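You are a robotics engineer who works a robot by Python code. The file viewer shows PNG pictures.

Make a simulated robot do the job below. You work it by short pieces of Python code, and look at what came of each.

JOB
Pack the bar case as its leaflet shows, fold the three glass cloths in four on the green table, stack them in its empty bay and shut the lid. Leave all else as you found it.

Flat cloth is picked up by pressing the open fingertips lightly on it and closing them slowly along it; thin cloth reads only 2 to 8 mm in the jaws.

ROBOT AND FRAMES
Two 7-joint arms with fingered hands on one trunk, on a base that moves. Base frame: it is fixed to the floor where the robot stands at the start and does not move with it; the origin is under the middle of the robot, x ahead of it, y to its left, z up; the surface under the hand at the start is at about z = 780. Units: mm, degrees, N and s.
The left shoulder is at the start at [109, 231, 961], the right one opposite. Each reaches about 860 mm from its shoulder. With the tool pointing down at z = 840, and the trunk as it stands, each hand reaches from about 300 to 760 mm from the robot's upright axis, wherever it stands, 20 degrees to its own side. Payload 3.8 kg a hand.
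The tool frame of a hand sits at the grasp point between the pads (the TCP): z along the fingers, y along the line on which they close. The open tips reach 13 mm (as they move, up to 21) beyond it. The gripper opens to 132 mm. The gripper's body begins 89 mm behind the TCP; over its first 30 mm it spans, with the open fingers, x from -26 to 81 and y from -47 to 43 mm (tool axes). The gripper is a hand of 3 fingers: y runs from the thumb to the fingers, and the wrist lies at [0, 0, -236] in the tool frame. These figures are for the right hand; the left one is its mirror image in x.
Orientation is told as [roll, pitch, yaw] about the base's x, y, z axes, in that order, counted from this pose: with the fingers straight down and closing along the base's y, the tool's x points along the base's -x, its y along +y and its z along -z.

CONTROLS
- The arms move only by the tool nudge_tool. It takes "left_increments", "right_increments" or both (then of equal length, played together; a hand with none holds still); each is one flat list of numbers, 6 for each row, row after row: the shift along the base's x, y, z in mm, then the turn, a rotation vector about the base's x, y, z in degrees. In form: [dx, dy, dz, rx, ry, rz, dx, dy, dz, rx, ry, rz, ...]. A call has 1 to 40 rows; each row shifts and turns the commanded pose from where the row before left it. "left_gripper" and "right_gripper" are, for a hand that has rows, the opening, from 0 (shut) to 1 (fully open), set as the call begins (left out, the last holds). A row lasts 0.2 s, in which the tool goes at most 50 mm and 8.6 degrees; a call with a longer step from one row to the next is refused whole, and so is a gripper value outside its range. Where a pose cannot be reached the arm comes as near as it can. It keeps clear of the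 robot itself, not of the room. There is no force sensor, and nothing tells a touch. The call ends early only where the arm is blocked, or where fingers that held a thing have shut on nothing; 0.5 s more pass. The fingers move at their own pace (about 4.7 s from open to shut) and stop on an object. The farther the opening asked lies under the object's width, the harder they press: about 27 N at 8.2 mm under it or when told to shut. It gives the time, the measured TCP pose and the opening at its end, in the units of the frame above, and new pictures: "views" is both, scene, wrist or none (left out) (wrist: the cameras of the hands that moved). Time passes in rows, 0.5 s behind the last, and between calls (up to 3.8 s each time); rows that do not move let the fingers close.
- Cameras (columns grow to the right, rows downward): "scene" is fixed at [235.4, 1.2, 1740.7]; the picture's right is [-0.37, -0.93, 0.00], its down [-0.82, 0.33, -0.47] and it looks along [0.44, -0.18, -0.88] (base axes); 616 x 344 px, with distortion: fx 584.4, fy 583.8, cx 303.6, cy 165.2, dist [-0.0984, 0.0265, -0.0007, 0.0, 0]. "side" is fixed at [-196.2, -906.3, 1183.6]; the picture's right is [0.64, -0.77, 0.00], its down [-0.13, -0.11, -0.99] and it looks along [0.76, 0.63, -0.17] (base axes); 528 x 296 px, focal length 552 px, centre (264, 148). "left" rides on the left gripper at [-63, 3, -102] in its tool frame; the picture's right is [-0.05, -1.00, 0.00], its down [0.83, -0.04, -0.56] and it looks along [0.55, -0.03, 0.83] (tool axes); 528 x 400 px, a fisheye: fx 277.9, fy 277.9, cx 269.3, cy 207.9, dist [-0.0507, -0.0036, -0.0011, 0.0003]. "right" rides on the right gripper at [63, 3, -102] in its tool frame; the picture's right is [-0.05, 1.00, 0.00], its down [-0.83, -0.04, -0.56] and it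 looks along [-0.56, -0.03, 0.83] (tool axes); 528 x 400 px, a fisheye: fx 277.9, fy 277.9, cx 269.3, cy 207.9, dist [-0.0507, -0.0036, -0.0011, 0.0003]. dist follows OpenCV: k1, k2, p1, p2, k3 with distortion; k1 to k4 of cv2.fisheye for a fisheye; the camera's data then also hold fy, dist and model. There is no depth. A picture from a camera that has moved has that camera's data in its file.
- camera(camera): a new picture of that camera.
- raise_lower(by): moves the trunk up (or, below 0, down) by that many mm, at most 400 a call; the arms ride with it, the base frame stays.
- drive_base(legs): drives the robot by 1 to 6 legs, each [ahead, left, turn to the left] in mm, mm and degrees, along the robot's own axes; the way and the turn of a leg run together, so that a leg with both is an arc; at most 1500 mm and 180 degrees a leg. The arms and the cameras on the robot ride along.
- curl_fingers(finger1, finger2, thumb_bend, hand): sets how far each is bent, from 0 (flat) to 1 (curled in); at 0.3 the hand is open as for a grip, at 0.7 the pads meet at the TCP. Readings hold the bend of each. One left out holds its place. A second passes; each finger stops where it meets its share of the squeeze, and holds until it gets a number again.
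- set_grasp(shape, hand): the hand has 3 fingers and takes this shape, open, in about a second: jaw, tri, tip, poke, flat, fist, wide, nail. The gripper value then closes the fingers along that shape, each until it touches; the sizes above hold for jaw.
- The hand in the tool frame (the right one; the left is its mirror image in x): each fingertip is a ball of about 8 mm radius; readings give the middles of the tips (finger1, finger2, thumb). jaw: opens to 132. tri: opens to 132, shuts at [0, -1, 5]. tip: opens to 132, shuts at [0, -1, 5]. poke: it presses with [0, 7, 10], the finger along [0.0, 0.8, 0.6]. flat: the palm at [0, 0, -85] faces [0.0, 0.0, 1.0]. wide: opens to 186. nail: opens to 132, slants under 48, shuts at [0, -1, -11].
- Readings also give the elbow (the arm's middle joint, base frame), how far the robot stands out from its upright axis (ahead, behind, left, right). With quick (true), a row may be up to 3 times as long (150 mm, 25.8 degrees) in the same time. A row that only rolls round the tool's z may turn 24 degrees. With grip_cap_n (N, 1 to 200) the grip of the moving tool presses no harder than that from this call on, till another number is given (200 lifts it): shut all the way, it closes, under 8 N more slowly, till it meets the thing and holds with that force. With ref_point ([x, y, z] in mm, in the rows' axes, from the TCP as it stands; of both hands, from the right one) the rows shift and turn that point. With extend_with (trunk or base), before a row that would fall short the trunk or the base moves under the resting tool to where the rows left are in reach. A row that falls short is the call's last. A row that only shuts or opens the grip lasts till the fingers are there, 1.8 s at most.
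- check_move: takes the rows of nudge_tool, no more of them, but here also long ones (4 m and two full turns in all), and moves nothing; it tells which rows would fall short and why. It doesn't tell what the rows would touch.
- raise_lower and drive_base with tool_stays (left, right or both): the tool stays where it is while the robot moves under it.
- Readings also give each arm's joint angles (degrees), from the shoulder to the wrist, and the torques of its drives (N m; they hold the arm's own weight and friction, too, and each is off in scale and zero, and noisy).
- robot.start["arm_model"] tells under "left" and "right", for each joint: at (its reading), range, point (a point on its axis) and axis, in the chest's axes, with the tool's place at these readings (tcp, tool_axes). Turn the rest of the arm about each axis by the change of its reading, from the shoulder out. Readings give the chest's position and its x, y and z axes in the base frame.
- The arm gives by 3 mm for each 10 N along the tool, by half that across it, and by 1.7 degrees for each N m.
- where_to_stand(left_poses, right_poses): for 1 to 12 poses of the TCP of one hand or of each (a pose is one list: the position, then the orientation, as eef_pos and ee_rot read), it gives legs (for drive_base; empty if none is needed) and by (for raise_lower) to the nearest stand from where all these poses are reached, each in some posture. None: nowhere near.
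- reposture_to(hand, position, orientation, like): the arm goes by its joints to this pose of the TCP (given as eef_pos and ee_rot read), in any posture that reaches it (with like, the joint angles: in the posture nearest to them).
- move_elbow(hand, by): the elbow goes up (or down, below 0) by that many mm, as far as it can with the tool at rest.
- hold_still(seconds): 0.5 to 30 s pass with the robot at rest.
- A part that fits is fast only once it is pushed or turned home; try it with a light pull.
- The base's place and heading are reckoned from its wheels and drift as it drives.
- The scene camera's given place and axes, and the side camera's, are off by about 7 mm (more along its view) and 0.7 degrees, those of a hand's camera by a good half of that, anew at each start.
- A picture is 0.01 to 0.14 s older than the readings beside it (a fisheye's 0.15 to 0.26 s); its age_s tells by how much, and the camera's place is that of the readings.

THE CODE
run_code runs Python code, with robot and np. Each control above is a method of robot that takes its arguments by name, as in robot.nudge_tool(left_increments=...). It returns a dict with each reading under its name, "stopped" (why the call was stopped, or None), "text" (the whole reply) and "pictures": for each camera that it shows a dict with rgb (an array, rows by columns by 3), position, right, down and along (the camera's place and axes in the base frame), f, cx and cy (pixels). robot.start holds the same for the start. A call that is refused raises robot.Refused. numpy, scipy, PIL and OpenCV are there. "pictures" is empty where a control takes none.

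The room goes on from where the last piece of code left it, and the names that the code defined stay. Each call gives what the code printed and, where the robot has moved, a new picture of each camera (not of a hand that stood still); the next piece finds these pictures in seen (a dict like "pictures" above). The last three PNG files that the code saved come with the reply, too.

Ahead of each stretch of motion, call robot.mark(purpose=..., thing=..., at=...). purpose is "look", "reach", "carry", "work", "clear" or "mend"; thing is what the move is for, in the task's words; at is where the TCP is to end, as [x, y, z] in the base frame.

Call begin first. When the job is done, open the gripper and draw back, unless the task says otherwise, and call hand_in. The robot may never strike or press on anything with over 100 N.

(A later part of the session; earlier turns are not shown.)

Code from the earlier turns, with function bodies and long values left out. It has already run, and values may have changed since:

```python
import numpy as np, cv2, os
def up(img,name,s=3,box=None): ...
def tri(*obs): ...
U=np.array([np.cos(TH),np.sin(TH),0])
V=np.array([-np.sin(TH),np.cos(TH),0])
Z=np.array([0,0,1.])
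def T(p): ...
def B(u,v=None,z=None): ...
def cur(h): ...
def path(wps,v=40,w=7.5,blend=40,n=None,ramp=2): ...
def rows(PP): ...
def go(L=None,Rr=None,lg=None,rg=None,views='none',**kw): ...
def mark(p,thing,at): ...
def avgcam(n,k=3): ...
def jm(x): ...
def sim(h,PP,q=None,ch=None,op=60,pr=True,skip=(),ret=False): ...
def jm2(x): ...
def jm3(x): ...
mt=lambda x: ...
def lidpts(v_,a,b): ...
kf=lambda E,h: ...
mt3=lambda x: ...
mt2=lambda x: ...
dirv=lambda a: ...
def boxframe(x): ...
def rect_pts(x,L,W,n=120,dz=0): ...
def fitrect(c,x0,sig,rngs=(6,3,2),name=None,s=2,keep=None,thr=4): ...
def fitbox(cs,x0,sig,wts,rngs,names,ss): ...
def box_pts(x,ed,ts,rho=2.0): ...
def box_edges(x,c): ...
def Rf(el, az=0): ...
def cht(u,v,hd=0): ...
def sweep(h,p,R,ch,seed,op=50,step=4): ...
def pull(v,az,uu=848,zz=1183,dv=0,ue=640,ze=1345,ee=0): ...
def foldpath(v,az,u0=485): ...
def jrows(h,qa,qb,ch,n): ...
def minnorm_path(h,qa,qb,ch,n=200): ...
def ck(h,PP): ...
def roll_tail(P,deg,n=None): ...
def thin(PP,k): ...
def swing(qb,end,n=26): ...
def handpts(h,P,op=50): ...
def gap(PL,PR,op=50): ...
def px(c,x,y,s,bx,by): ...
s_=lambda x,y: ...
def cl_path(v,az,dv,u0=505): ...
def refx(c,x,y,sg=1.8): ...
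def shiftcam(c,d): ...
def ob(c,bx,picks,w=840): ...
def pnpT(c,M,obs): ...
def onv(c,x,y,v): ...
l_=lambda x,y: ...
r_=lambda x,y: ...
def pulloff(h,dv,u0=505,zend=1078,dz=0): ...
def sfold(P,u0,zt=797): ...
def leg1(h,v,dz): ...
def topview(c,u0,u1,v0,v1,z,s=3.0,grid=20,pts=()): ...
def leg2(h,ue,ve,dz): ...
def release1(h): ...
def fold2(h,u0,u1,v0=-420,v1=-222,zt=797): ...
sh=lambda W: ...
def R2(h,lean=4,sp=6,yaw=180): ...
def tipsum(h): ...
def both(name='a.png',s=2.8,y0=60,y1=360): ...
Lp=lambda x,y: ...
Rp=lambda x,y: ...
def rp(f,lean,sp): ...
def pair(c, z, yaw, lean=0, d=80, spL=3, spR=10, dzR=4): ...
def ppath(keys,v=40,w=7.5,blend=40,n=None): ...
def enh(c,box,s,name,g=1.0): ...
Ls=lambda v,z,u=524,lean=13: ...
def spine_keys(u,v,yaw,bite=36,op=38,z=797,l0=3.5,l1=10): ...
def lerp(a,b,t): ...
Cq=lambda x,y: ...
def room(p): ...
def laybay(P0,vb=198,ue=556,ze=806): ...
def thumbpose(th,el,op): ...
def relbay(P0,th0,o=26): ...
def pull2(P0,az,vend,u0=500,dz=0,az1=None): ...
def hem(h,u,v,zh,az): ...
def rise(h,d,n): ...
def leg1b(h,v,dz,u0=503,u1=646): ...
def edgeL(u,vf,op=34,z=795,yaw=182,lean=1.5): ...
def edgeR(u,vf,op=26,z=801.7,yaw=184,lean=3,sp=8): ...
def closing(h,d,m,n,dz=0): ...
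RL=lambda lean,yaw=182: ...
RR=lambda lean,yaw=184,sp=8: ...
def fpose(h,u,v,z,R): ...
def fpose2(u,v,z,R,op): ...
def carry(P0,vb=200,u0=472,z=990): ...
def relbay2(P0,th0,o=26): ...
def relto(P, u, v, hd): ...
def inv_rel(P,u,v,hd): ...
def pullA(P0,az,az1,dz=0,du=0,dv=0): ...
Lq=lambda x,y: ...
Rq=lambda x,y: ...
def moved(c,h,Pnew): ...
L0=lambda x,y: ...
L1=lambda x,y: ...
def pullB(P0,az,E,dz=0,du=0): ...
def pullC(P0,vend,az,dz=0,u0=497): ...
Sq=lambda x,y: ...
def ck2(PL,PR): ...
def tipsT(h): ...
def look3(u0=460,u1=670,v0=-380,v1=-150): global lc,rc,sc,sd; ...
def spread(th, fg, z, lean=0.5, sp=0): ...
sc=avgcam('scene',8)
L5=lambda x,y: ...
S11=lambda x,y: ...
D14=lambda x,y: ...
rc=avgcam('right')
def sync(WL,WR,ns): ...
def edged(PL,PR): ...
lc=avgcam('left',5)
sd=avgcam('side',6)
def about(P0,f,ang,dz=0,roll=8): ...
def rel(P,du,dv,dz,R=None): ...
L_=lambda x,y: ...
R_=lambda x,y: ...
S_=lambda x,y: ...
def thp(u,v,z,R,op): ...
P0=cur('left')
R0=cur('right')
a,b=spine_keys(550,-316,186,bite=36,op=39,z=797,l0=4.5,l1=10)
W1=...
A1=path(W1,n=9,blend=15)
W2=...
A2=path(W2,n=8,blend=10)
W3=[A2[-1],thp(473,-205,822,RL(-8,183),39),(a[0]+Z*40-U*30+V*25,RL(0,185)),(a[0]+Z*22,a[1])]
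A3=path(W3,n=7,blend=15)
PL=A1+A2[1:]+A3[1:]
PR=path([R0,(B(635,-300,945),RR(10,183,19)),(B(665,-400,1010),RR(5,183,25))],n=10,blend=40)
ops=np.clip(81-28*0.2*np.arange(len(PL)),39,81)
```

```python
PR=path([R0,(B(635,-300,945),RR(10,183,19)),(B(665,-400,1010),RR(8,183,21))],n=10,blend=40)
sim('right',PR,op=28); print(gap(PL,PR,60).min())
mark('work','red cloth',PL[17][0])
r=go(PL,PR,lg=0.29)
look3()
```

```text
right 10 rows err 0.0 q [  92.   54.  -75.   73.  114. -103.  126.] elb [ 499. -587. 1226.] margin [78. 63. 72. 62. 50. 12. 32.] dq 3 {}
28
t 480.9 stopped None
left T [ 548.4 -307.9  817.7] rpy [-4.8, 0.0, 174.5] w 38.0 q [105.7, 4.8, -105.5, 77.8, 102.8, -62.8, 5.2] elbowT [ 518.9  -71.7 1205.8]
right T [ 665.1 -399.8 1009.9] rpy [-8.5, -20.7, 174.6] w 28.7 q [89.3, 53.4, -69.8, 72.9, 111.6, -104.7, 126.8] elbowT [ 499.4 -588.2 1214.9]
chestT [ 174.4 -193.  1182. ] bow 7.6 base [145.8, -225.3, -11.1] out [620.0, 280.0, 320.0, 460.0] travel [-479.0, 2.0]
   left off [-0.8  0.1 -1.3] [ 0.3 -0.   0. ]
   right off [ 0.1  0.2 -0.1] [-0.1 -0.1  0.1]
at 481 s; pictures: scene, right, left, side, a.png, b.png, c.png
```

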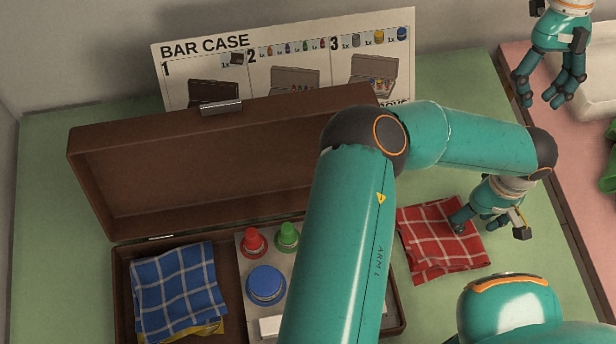

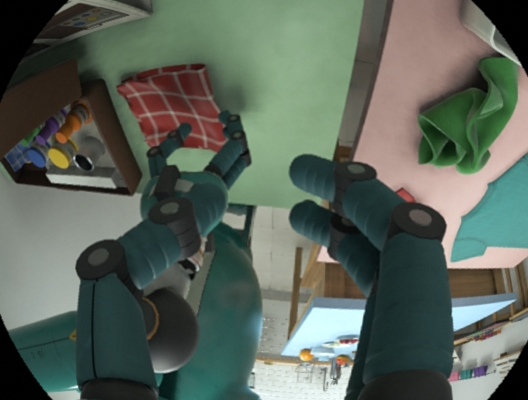

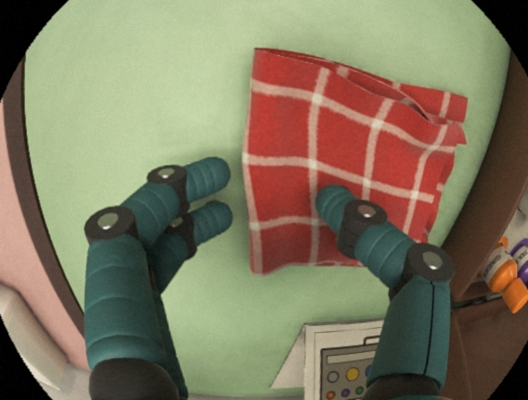

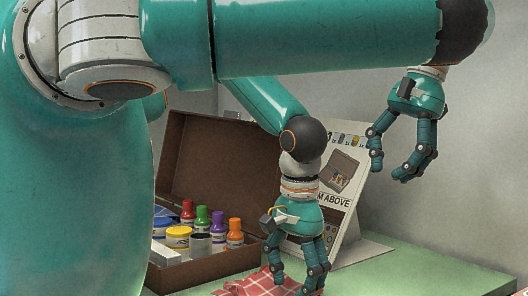

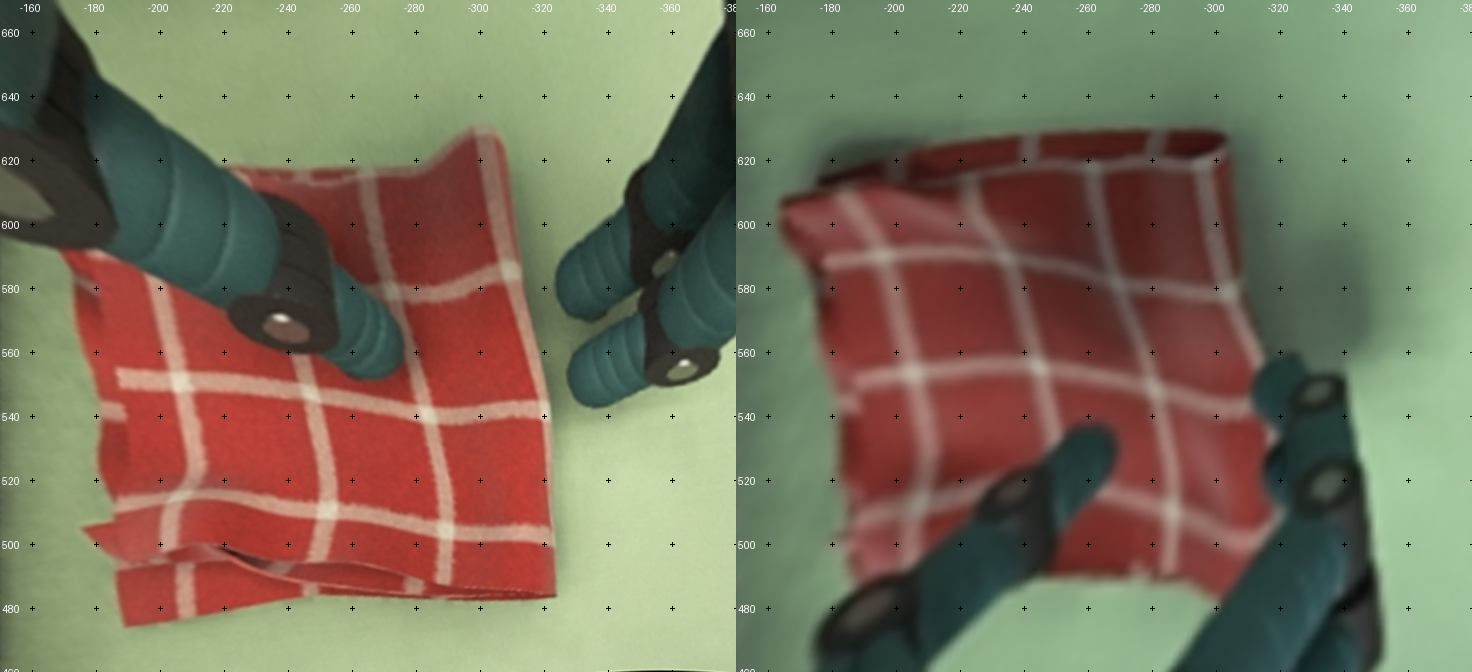

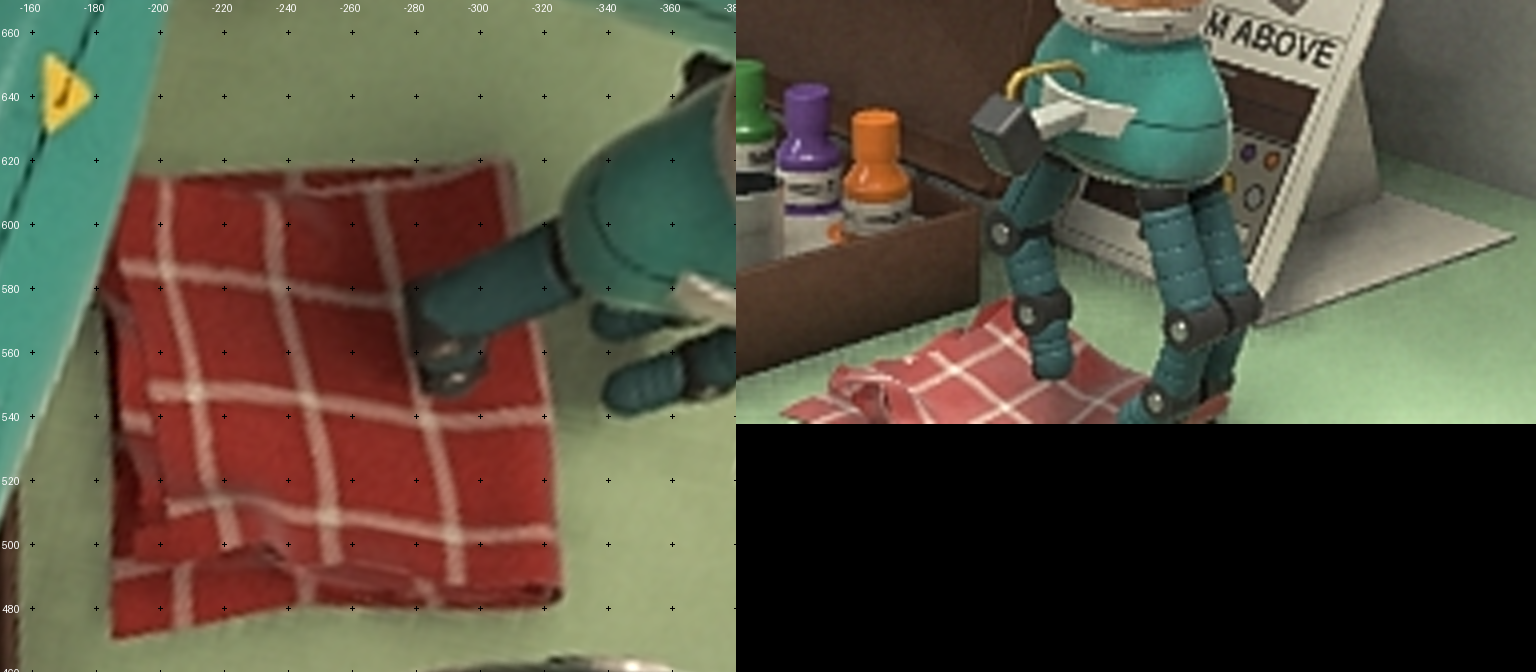

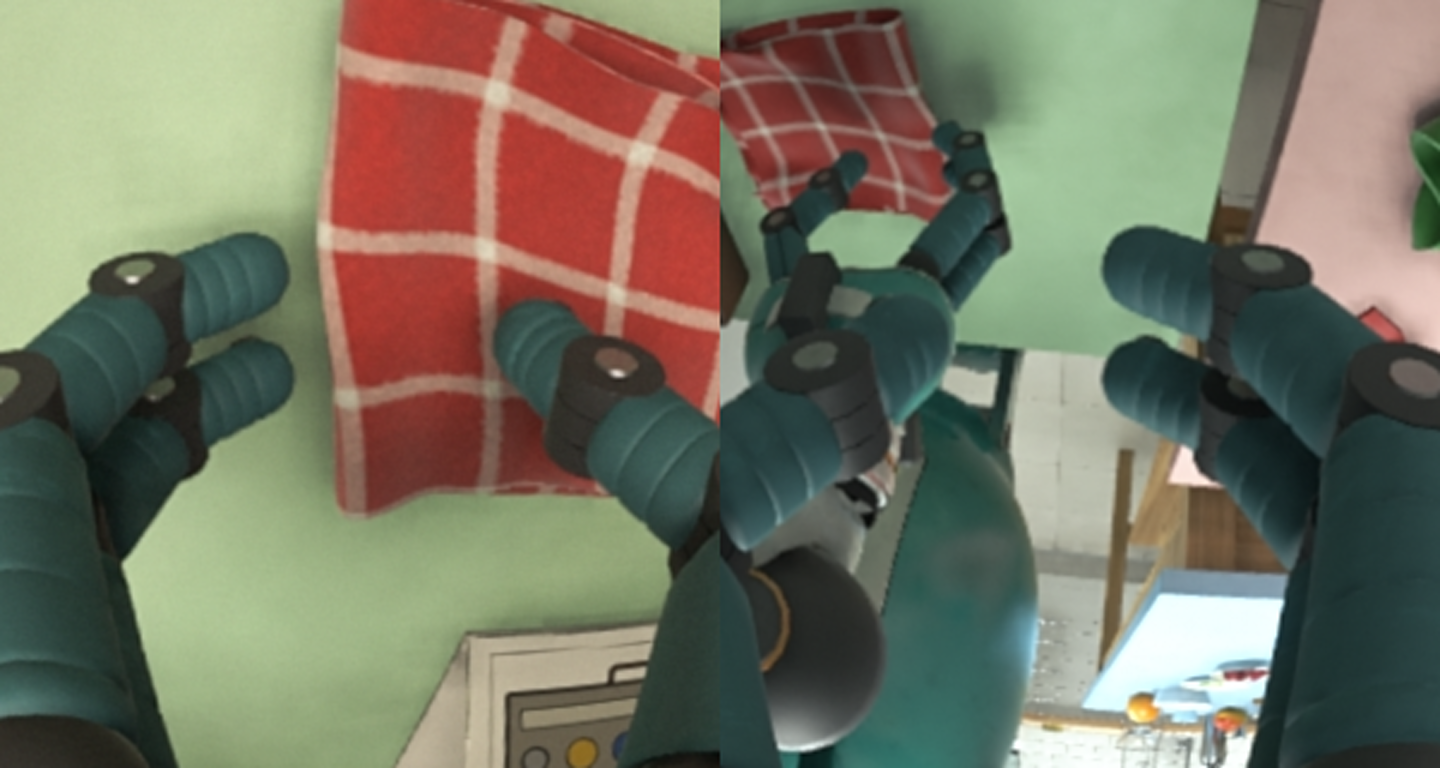

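```python
P0=cur('left'); R0=cur('right')
a,b=spine_keys(551,-319,186,bite=36,op=39,z=797,l0=4.5,l1=10)
PL=path([P0,a],n=4)
for P,o in ((a,38),(b,5)): print(T(P[0]+P[1]@np.array([0,-(o/2+9),4])),T(P[0]+P[1]@np.array([0,(o/2+8),5])))
PR=path([R0,(B(750,-420,1150),Rf(-28,5))],n=14)
sim('left',PL+[b],op=39); sim('right',PR,op=28); print(gap(PL,PR,40).min()); print(ck2(PL,PR))
topview(sc,380,640,60,330,820,s=3).save('a.png')
up(sd['rgb'],'b.png',5,(130,180,270,290))
```

```text
[ 547.2 -283.   795.2] [ 552.9 -337.4  789.9]
[ 547.1 -282.2  794.8] [ 549.4 -303.6  790. ]
left 5 rows err 0.0 q [ 104.    1. -108.   73.  104.  -66.    3.] elb [ 514.  -85. 1189.] margin [ 65.  24.  39.  67.  60.  49. 167.] dq 5 {'table': (-3, 'fing', 5)}
right 14 rows err 0.0 q [ 99.  84. -81. 127.  43. -59.  81.] elb [ 385. -691. 1290.] margin [65. 63. 66. 17. 53. 12. 47.] dq 7 {}
73
every row is in reach
left fingertips at the last pose, as now bent (base frame): [[464.0, -440.0, 790.0], [488.0, -442.0, 790.0], [481.0, -386.0, 795.0]]
right fingertips at the last pose, as now bent (base frame): [[667.0, -551.0, 1167.0], [664.0, -575.0, 1167.0], [644.0, -561.0, 1128.0]]
at 481 s; pictures: scene, side, a.png, b.png
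```

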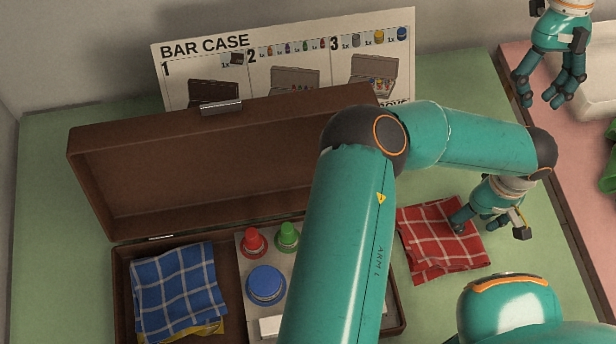

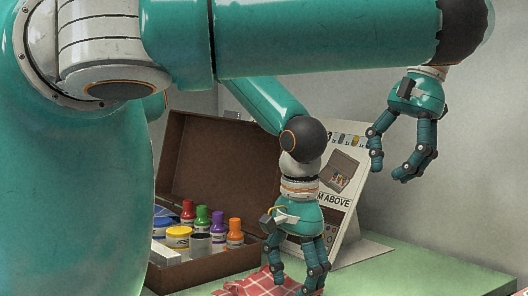

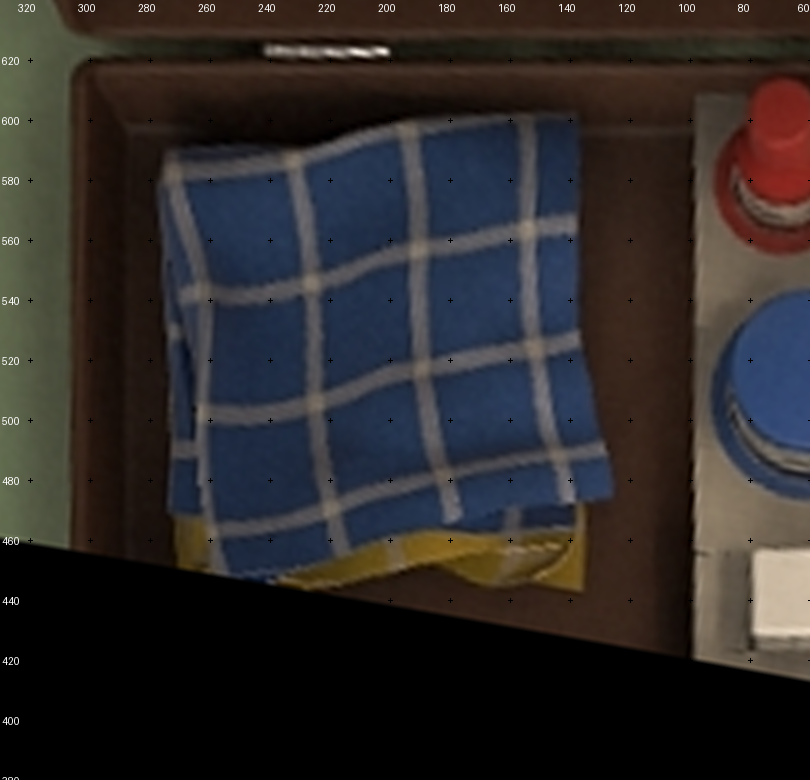

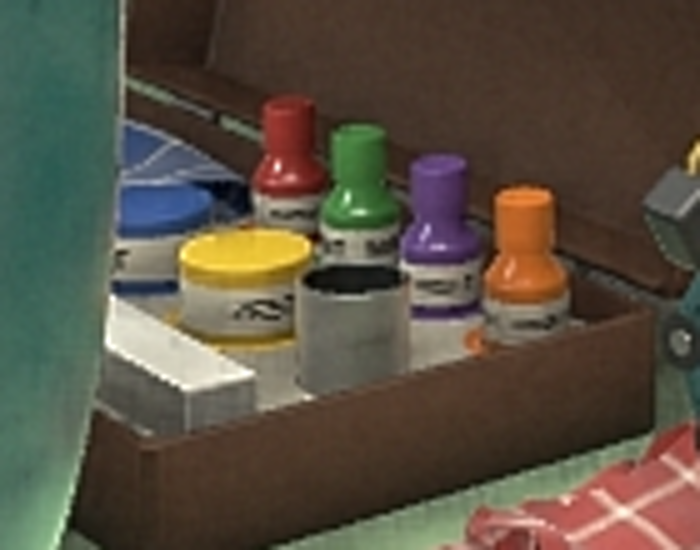

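```python
mark('reach','red cloth',a[0])
r=go(PL,PR)
print(tipsT('left'))
lc=avgcam('left'); up(lc['rgb'],'a.png',2.6,(60,30,480,360))
```

```text
Traceback (most recent call last):
  File "code331", line 2, in <module>
    r=go(PL,PR)
  File "code31", line 10, in go
    r=robot.nudge_tool(views=views,**a,**kw); show(r,[h for h in('left','right') if h+'_increments' in a])
Refused: row 3 steps farther than a row can; nothing moved
at 481 s; pictures: scene, side
```

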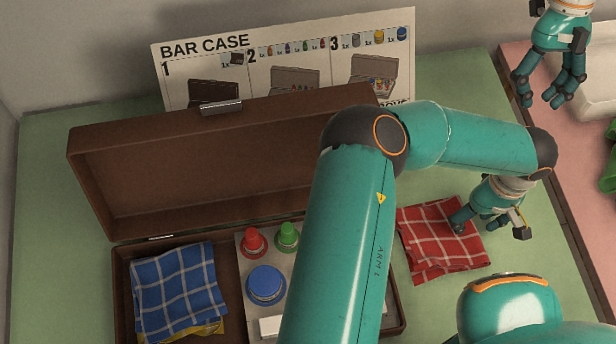

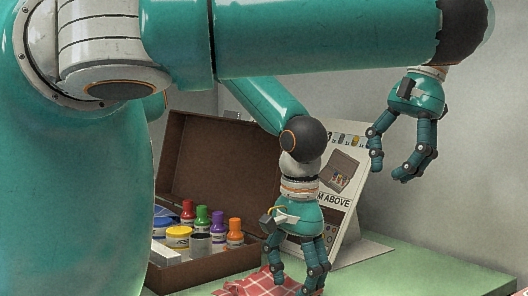

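```python
def liftarc(P):
    return [P,(P[0]+Z*25+V*3,P[1]),(P[0]+Z*70+V*18,P[1]),(P[0]+Z*135+V*52,P[1])]
Wl=liftarc(b); Wc=carry(Wl[-1])
PP=path([P0,a],n=4)+[b]+path(Wl,n=9)[1:]+path(Wc)[1:]
q,PT,em,best=sim('left',PP,op=10,ret=True)
q2,PT2,_,_=sim('right',[R0,R0],op=28,ret=True)
X2,r2=PT2[0]
print([int((np.linalg.norm(X[:,None]-X2[None],axis=2)-rr[:,None]-r2[None]).min()) for X,rr in PT])
up(sc['rgb'],'a.png',10,(170,80,270,140)); up(sd['rgb'],'b.png',10,(170,90,270,150))
```

```text
left 30 rows err 0.0 q [ 124.  115. -121.  134.   97.  -77.   38.] elb [ 214.  356. 1280.] margin [ 41.  24.  26.   2.  49.  36. 127.] dq 8 {'table': (0, 'fing', 5)}
right 1 rows err 0.0 q [  91.   54.  -72.   73.  113. -104.  126.] elb [ 499. -587. 1220.] margin [79. 77. 75. 71. 51. 11. 46.] dq 0 {}
[71, 70, 69, 69, 67, 67, 68, 74, 79, 85, 95, 103, 105, 106, 109, 117, 133, 157, 187, 220, 254, 288, 323, 359, 366, 366, 366, 366, 366, 366]
at 481 s; pictures: a.png, b.png
```

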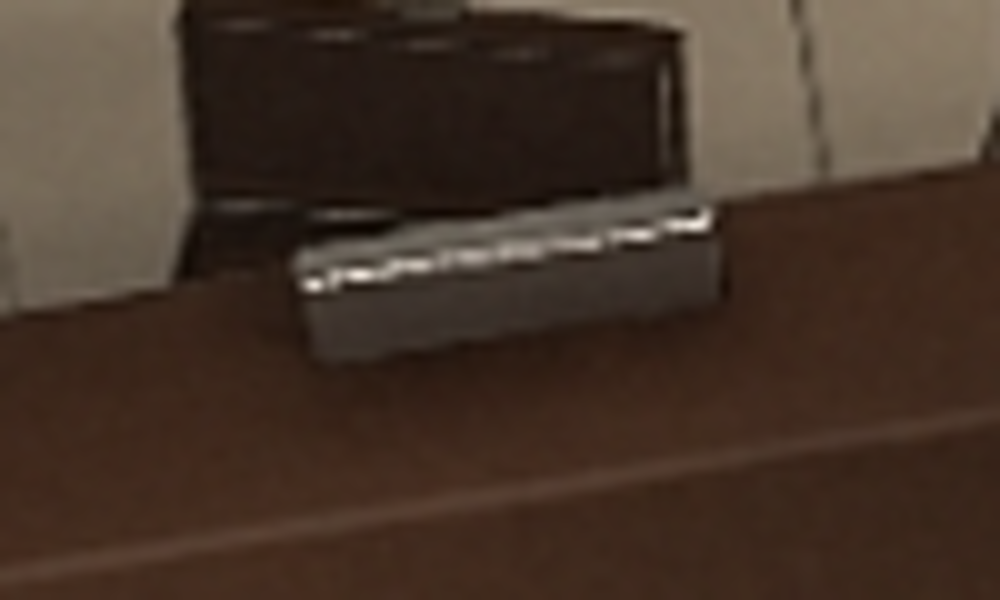

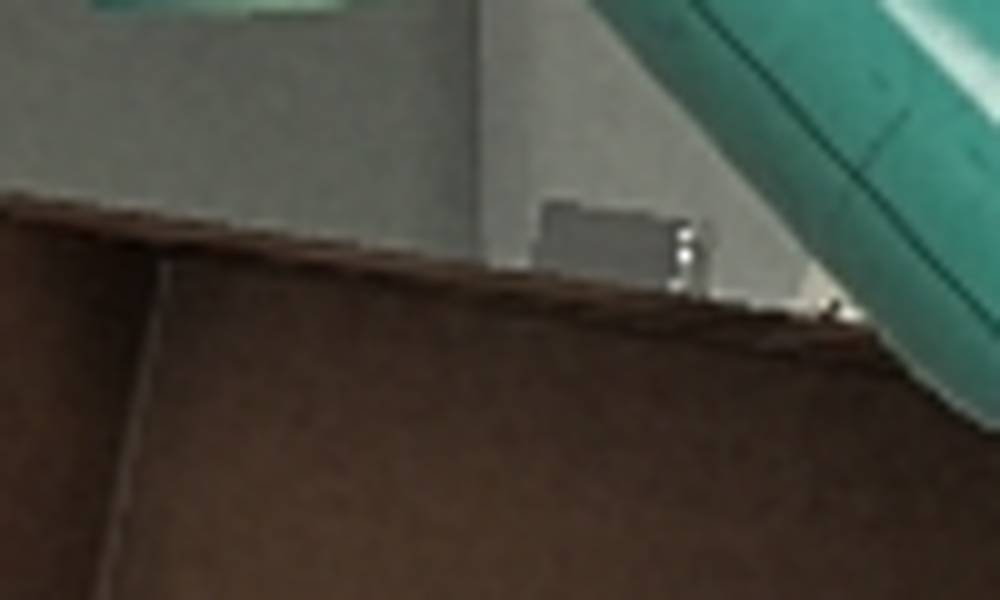

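```python
PL=path([P0,a],n=4)
mark('reach','red cloth',a[0])
r=go(PL)
print(tipsT('left'))
lc=avgcam('left'); up(lc['rgb'],'a.png',2.6,(60,30,480,360))
```

```text
t 482.1 stopped None
left T [ 550.8 -310.7  797.1] rpy [-4.7, 0.1, 174.4] w 38.0 q [104.0, 2.7, -107.4, 74.7, 102.6, -61.2, 4.2] elbowT [ 516.3  -79.5 1192. ]
chestT [ 174.5 -193.  1181.9] bow 7.6 base [145.8, -225.3, -11.1] out [620.0, 280.0, 320.0, 460.0] travel [-479.0, 2.0]
   left off [0.6 0.3 0.1] [ 0.2 -0.1 -0.1]
[array([ 541.7, -337.3,  789.1]), array([ 565.6, -335.6,  789.4]), array([ 548.4, -282.2,  794.6])]
at 482 s; pictures: scene, left, side, a.png
```

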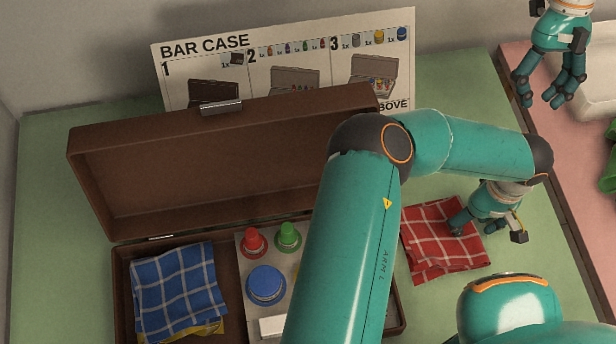

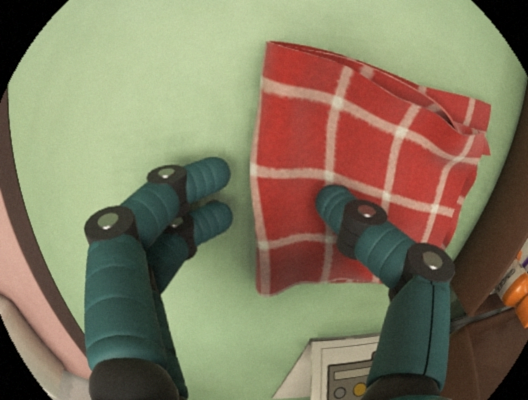

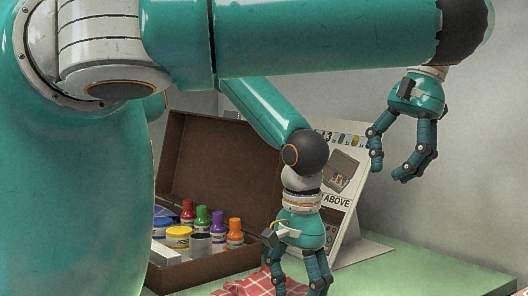

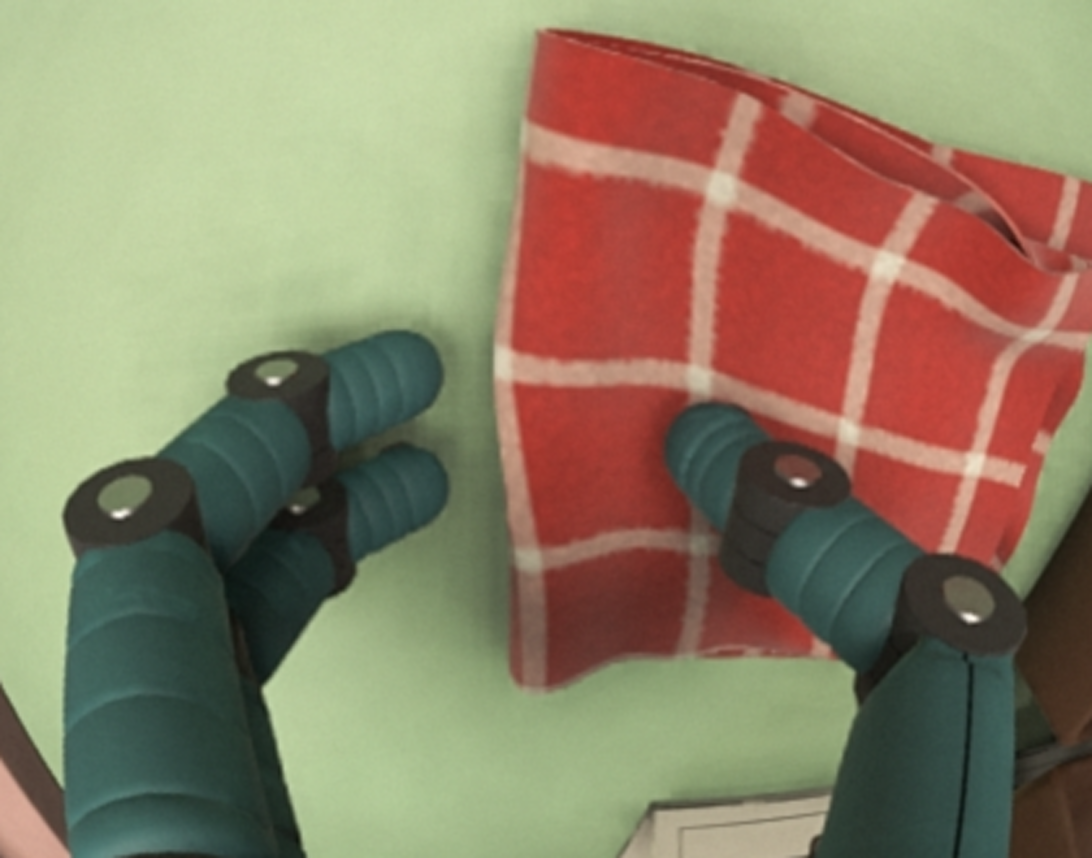

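```python
P0=cur('left')
PL=[P0]+[lerp(a,b,t) for t in (0.17,0.34,0.51,0.68,0.85,1,1,1,1)]
mark('reach','red cloth',b[0])
r=go(PL,lg=0,grip_cap_n=22)
print(tipsT('left'))
lc=avgcam('left'); up(lc['rgb'],'a.png',2.6,(60,30,480,360))
```

```text
t 484.4 stopped None
left T [ 548.6 -294.4  796.9] rpy [-9.6, 0.2, 174.5] w 0.0 q [104.3, 1.7, -108.1, 73.6, 103.8, -65.5, 3.7] elbowT [ 514.1  -84.1 1191.2]
chestT [ 174.4 -193.  1181.9] bow 7.6 base [145.8, -225.3, -11.1] out [620.0, 280.0, 320.0, 460.0] travel [-479.0, 2.0]
   left off [ 0.2 -0.3  0.2] [-0.4 -0.2 -0. ]
[array([ 537.1, -301. ,  789.8]), array([ 562.1, -301.4,  789. ]), array([ 547.3, -283.2,  793.2])]
at 484 s; pictures: scene, left, side, a.png
```

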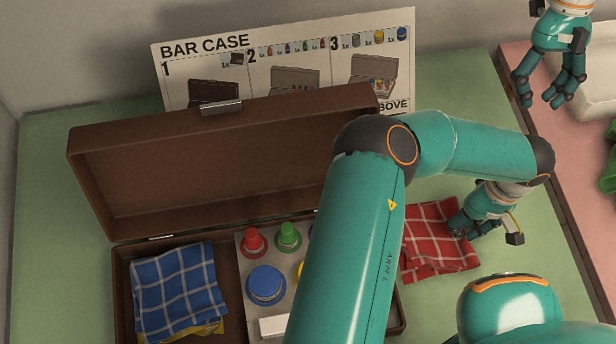

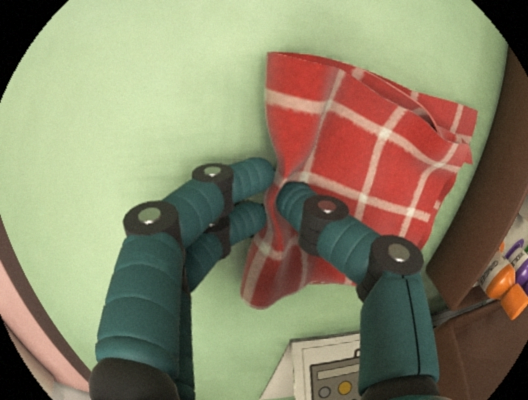

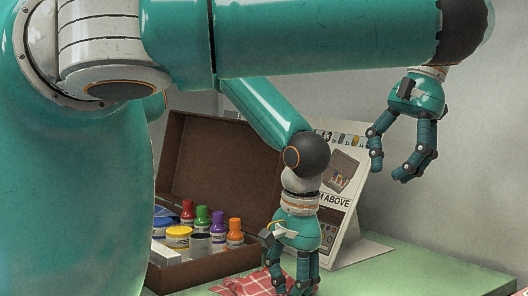

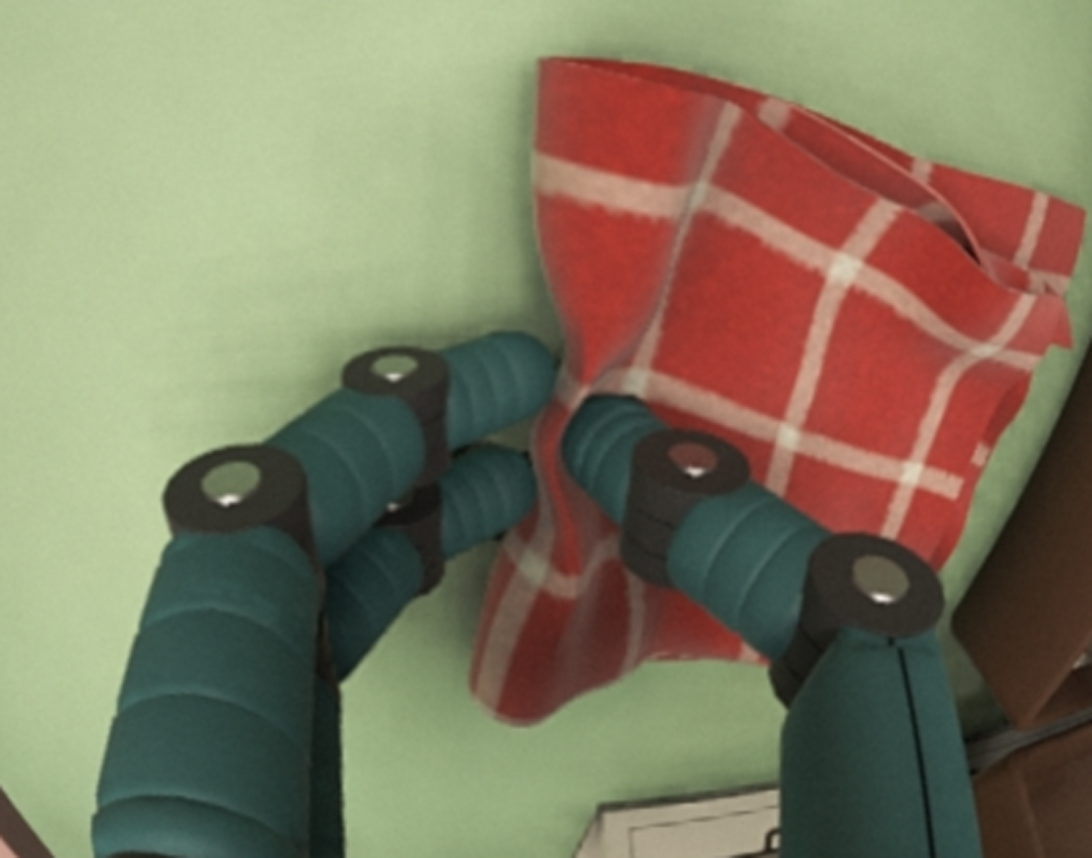

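```python
P0=cur('left')
PL=path(liftarc(P0),n=10,blend=20)
sim('left',PL,op=5)
mark('carry','red cloth',PL[-1][0])
r=go(PL)
print(tipsT('left'))
lc=avgcam('left'); rc=avgcam('right'); sd=avgcam('side'); sc=avgcam('scene')
up(lc['rgb'],'a.png',2.6,(60,30,480,360)); up(rc['rgb'],'b.png',4,(60,20,300,260)); up(sd['rgb'],'c.png',6,(200,160,360,296))
```

```text
left 10 rows err 0.0 q [ 117.   20. -101.   94.  110.  -72.    5.] elb [ 521.  -14. 1295.] margin [ 53.  25.  39.  50.  54.  43. 167.] dq 3 {'table': (7, 'fing', 1)}
t 486.8 stopped None
left T [ 548.7 -241.8  931.5] rpy [-9.6, 0.1, 174.6] w 0.0 q [116.7, 19.5, -101.4, 93.4, 110.4, -71.4, 5.0] elbowT [ 520.2  -14.6 1296.2]
chestT [ 173.7 -193.  1182.5] bow 7.3 base [145.8, -225.3, -11.1] out [620.0, 280.0, 300.0, 460.0] travel [-479.0, 2.0]
   left off [ 0.1  0.7 -0.4] [0.  0.1 0.1]
[array([ 537.9, -247.1,  925.7]), array([ 561.4, -246.7,  925.1]), array([ 547.8, -234.3,  929.1])]
at 487 s; pictures: scene, left, side, a.png, b.png, c.png
```

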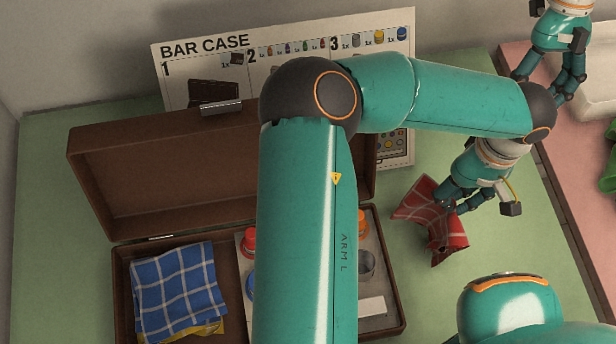

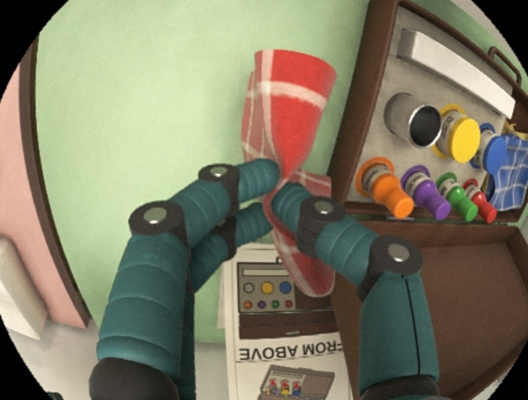

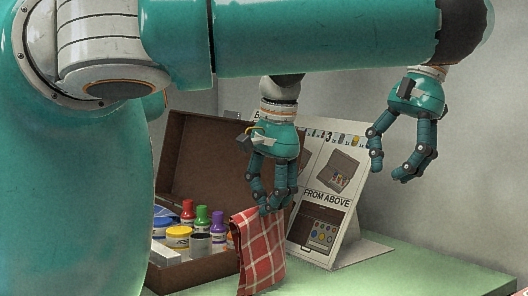

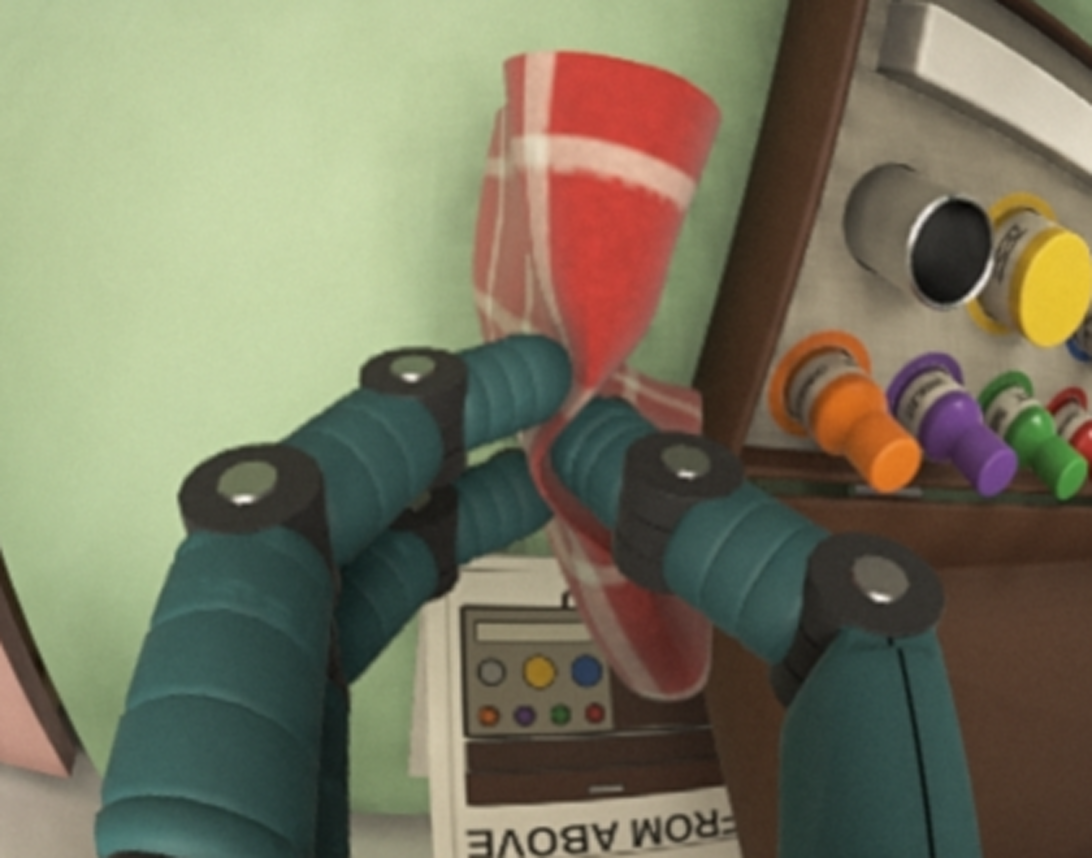

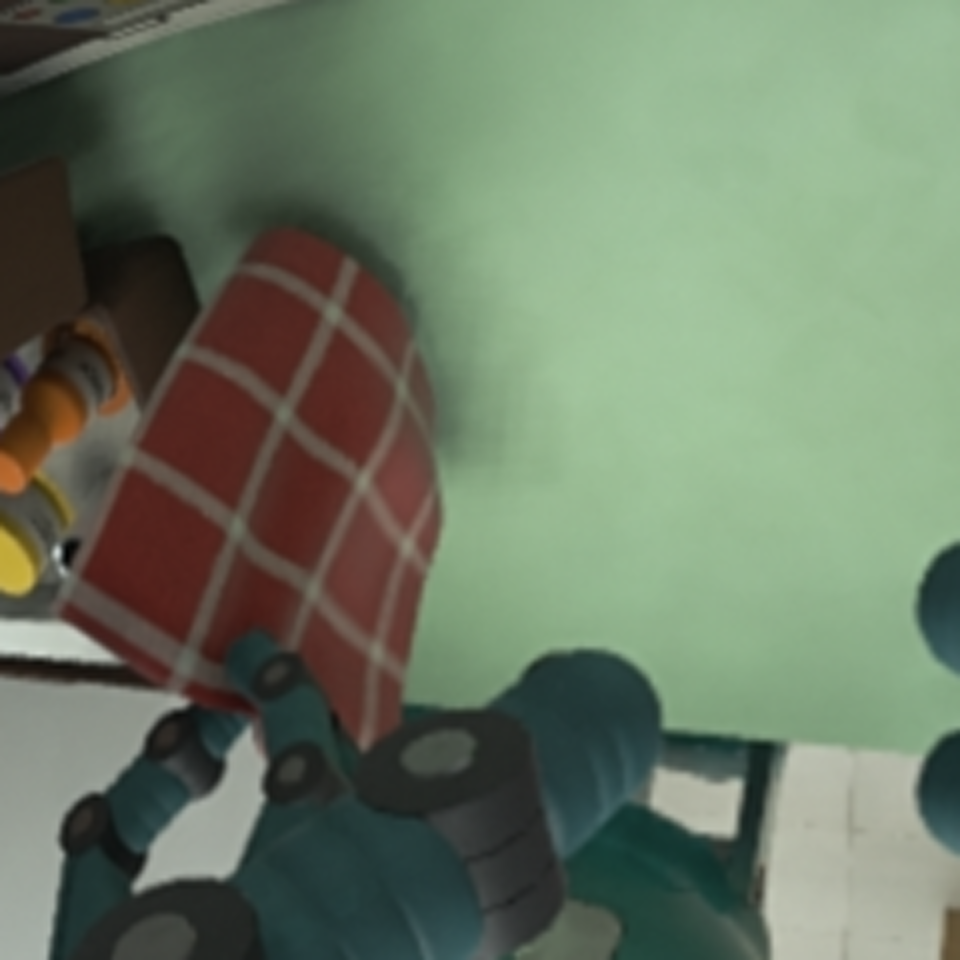

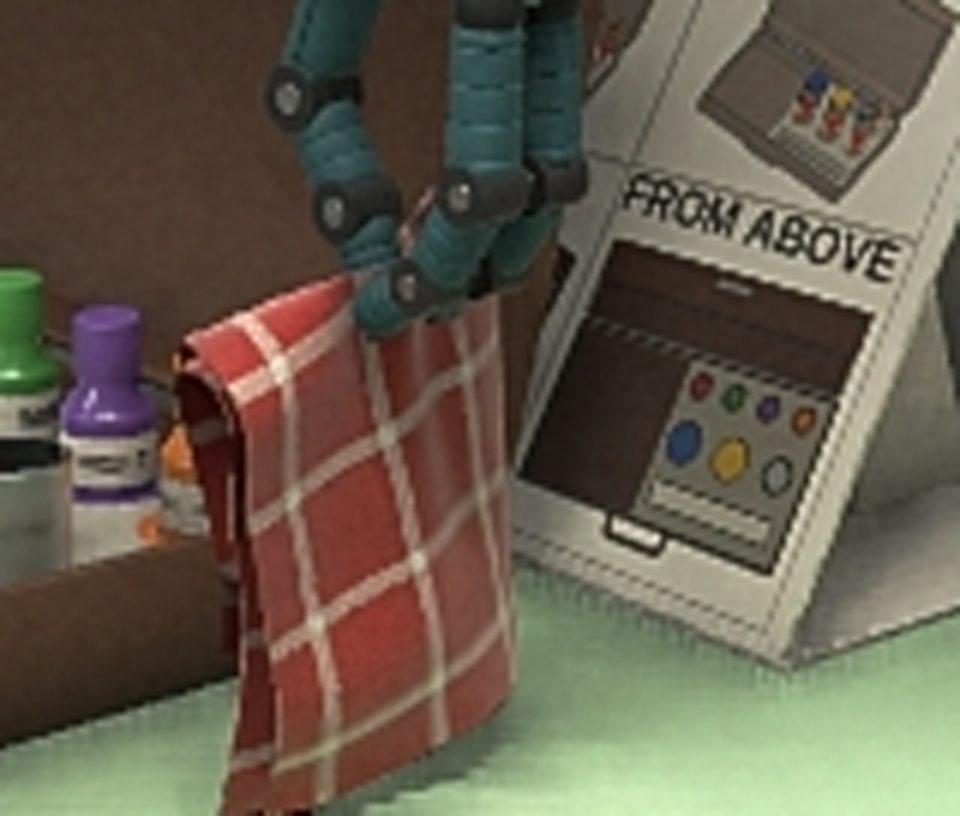

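```python
P0=cur('left')
Wc=carry(P0,vb=202,u0=464,z=1000); PL=path(Wc)
Wlay=[PL[-1]]+[(B(u,202,z),Rf(el)) for u,z,el in((464,975,-88),(463,950,-90),(475,927,-92),(510,894,-96),(535,875,-99),(547,858,-96),(548,843,-90))]
PY=path(Wlay,n=14,blend=10)
q=sim('left',PL,op=5); sim('left',PY,q=q,op=5)
print(len(PL),robot.check_move(left_increments=rows(PL+PY[1:]))['text'][:400])
for P in PL[::2]: print(T(P[0]))
```

```text
left 16 rows err 0.0 q [ 127.  118. -121.  135.   97.  -80.   37.] elb [ 203.  357. 1275.] margin [ 40.  29.  26.   2.  49.  34. 127.] dq 8 {}
left 14 rows err 0.0 q [ 101.   87. -126.  114.   92.  -48.   40.] elb [ 359.  323. 1277.] margin [ 44.  30.  19.   9.  61.  36. 132.] dq 4 {'case': (31, 'fing', 14), 'lid': (37, 'fing', 14)}
17 every row is in reach
left fingertips at the last pose, as now bent (base frame): [[580.0, 75.0, 838.0], [586.0, 99.0, 838.0], [571.0, 90.0, 839.0]]
[ 548.7 -241.8  931.5]
[ 538.7 -227.2  965.8]
[ 519.1 -186.3 1025.5]
[ 507.3 -115.5 1032.1]
[ 496.7  -44.4 1033.9]
[ 486.9   26.8 1033.4]
[ 478.6   97.9 1029.3]
[ 469.7  170.6 1021. ]
[ 464.  202. 1000.]
at 488 s; pictures: scene, side
```

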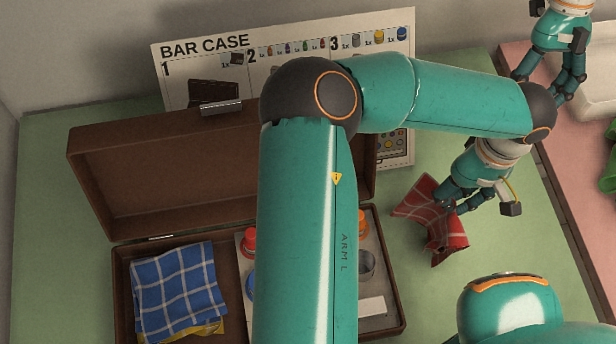

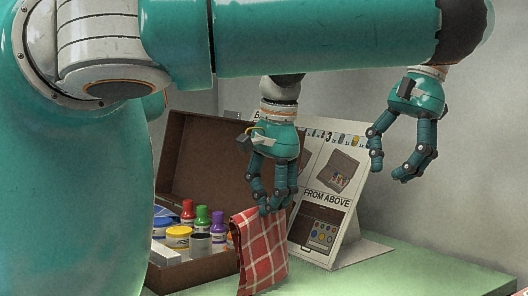

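```python
PL=path(Wc,v=34)
mark('carry','red cloth',PL[-1][0])
r=go(PL)
lc=avgcam('left'); rc=avgcam('right'); sd=avgcam('side'); sc=avgcam('scene')
up(lc['rgb'],'a.png',2.4); up(sc['rgb'],'b.png',4,(60,130,330,344)); up(sd['rgb'],'c.png',6,(100,120,260,280))
```

```text
t 492.1 stopped None
left T [464.1 202.2 999.6] rpy [1.8, 0.1, -101.9] w 0.0 q [125.5, 117.7, -119.8, 135.1, 97.4, -80.2, 37.0] elbowT [ 203.8  356.9 1274.9]
chestT [ 174.5 -193.  1181.9] bow 7.6 base [145.8, -225.3, -11.1] out [620.0, 280.0, 620.0, 460.0] travel [-479.0, 2.0]
   left off [ 0.1  0.2 -0.4] [ 0.1  0.2 -0.4]
at 492 s; pictures: scene, left, side, a.png, b.png, c.png
```

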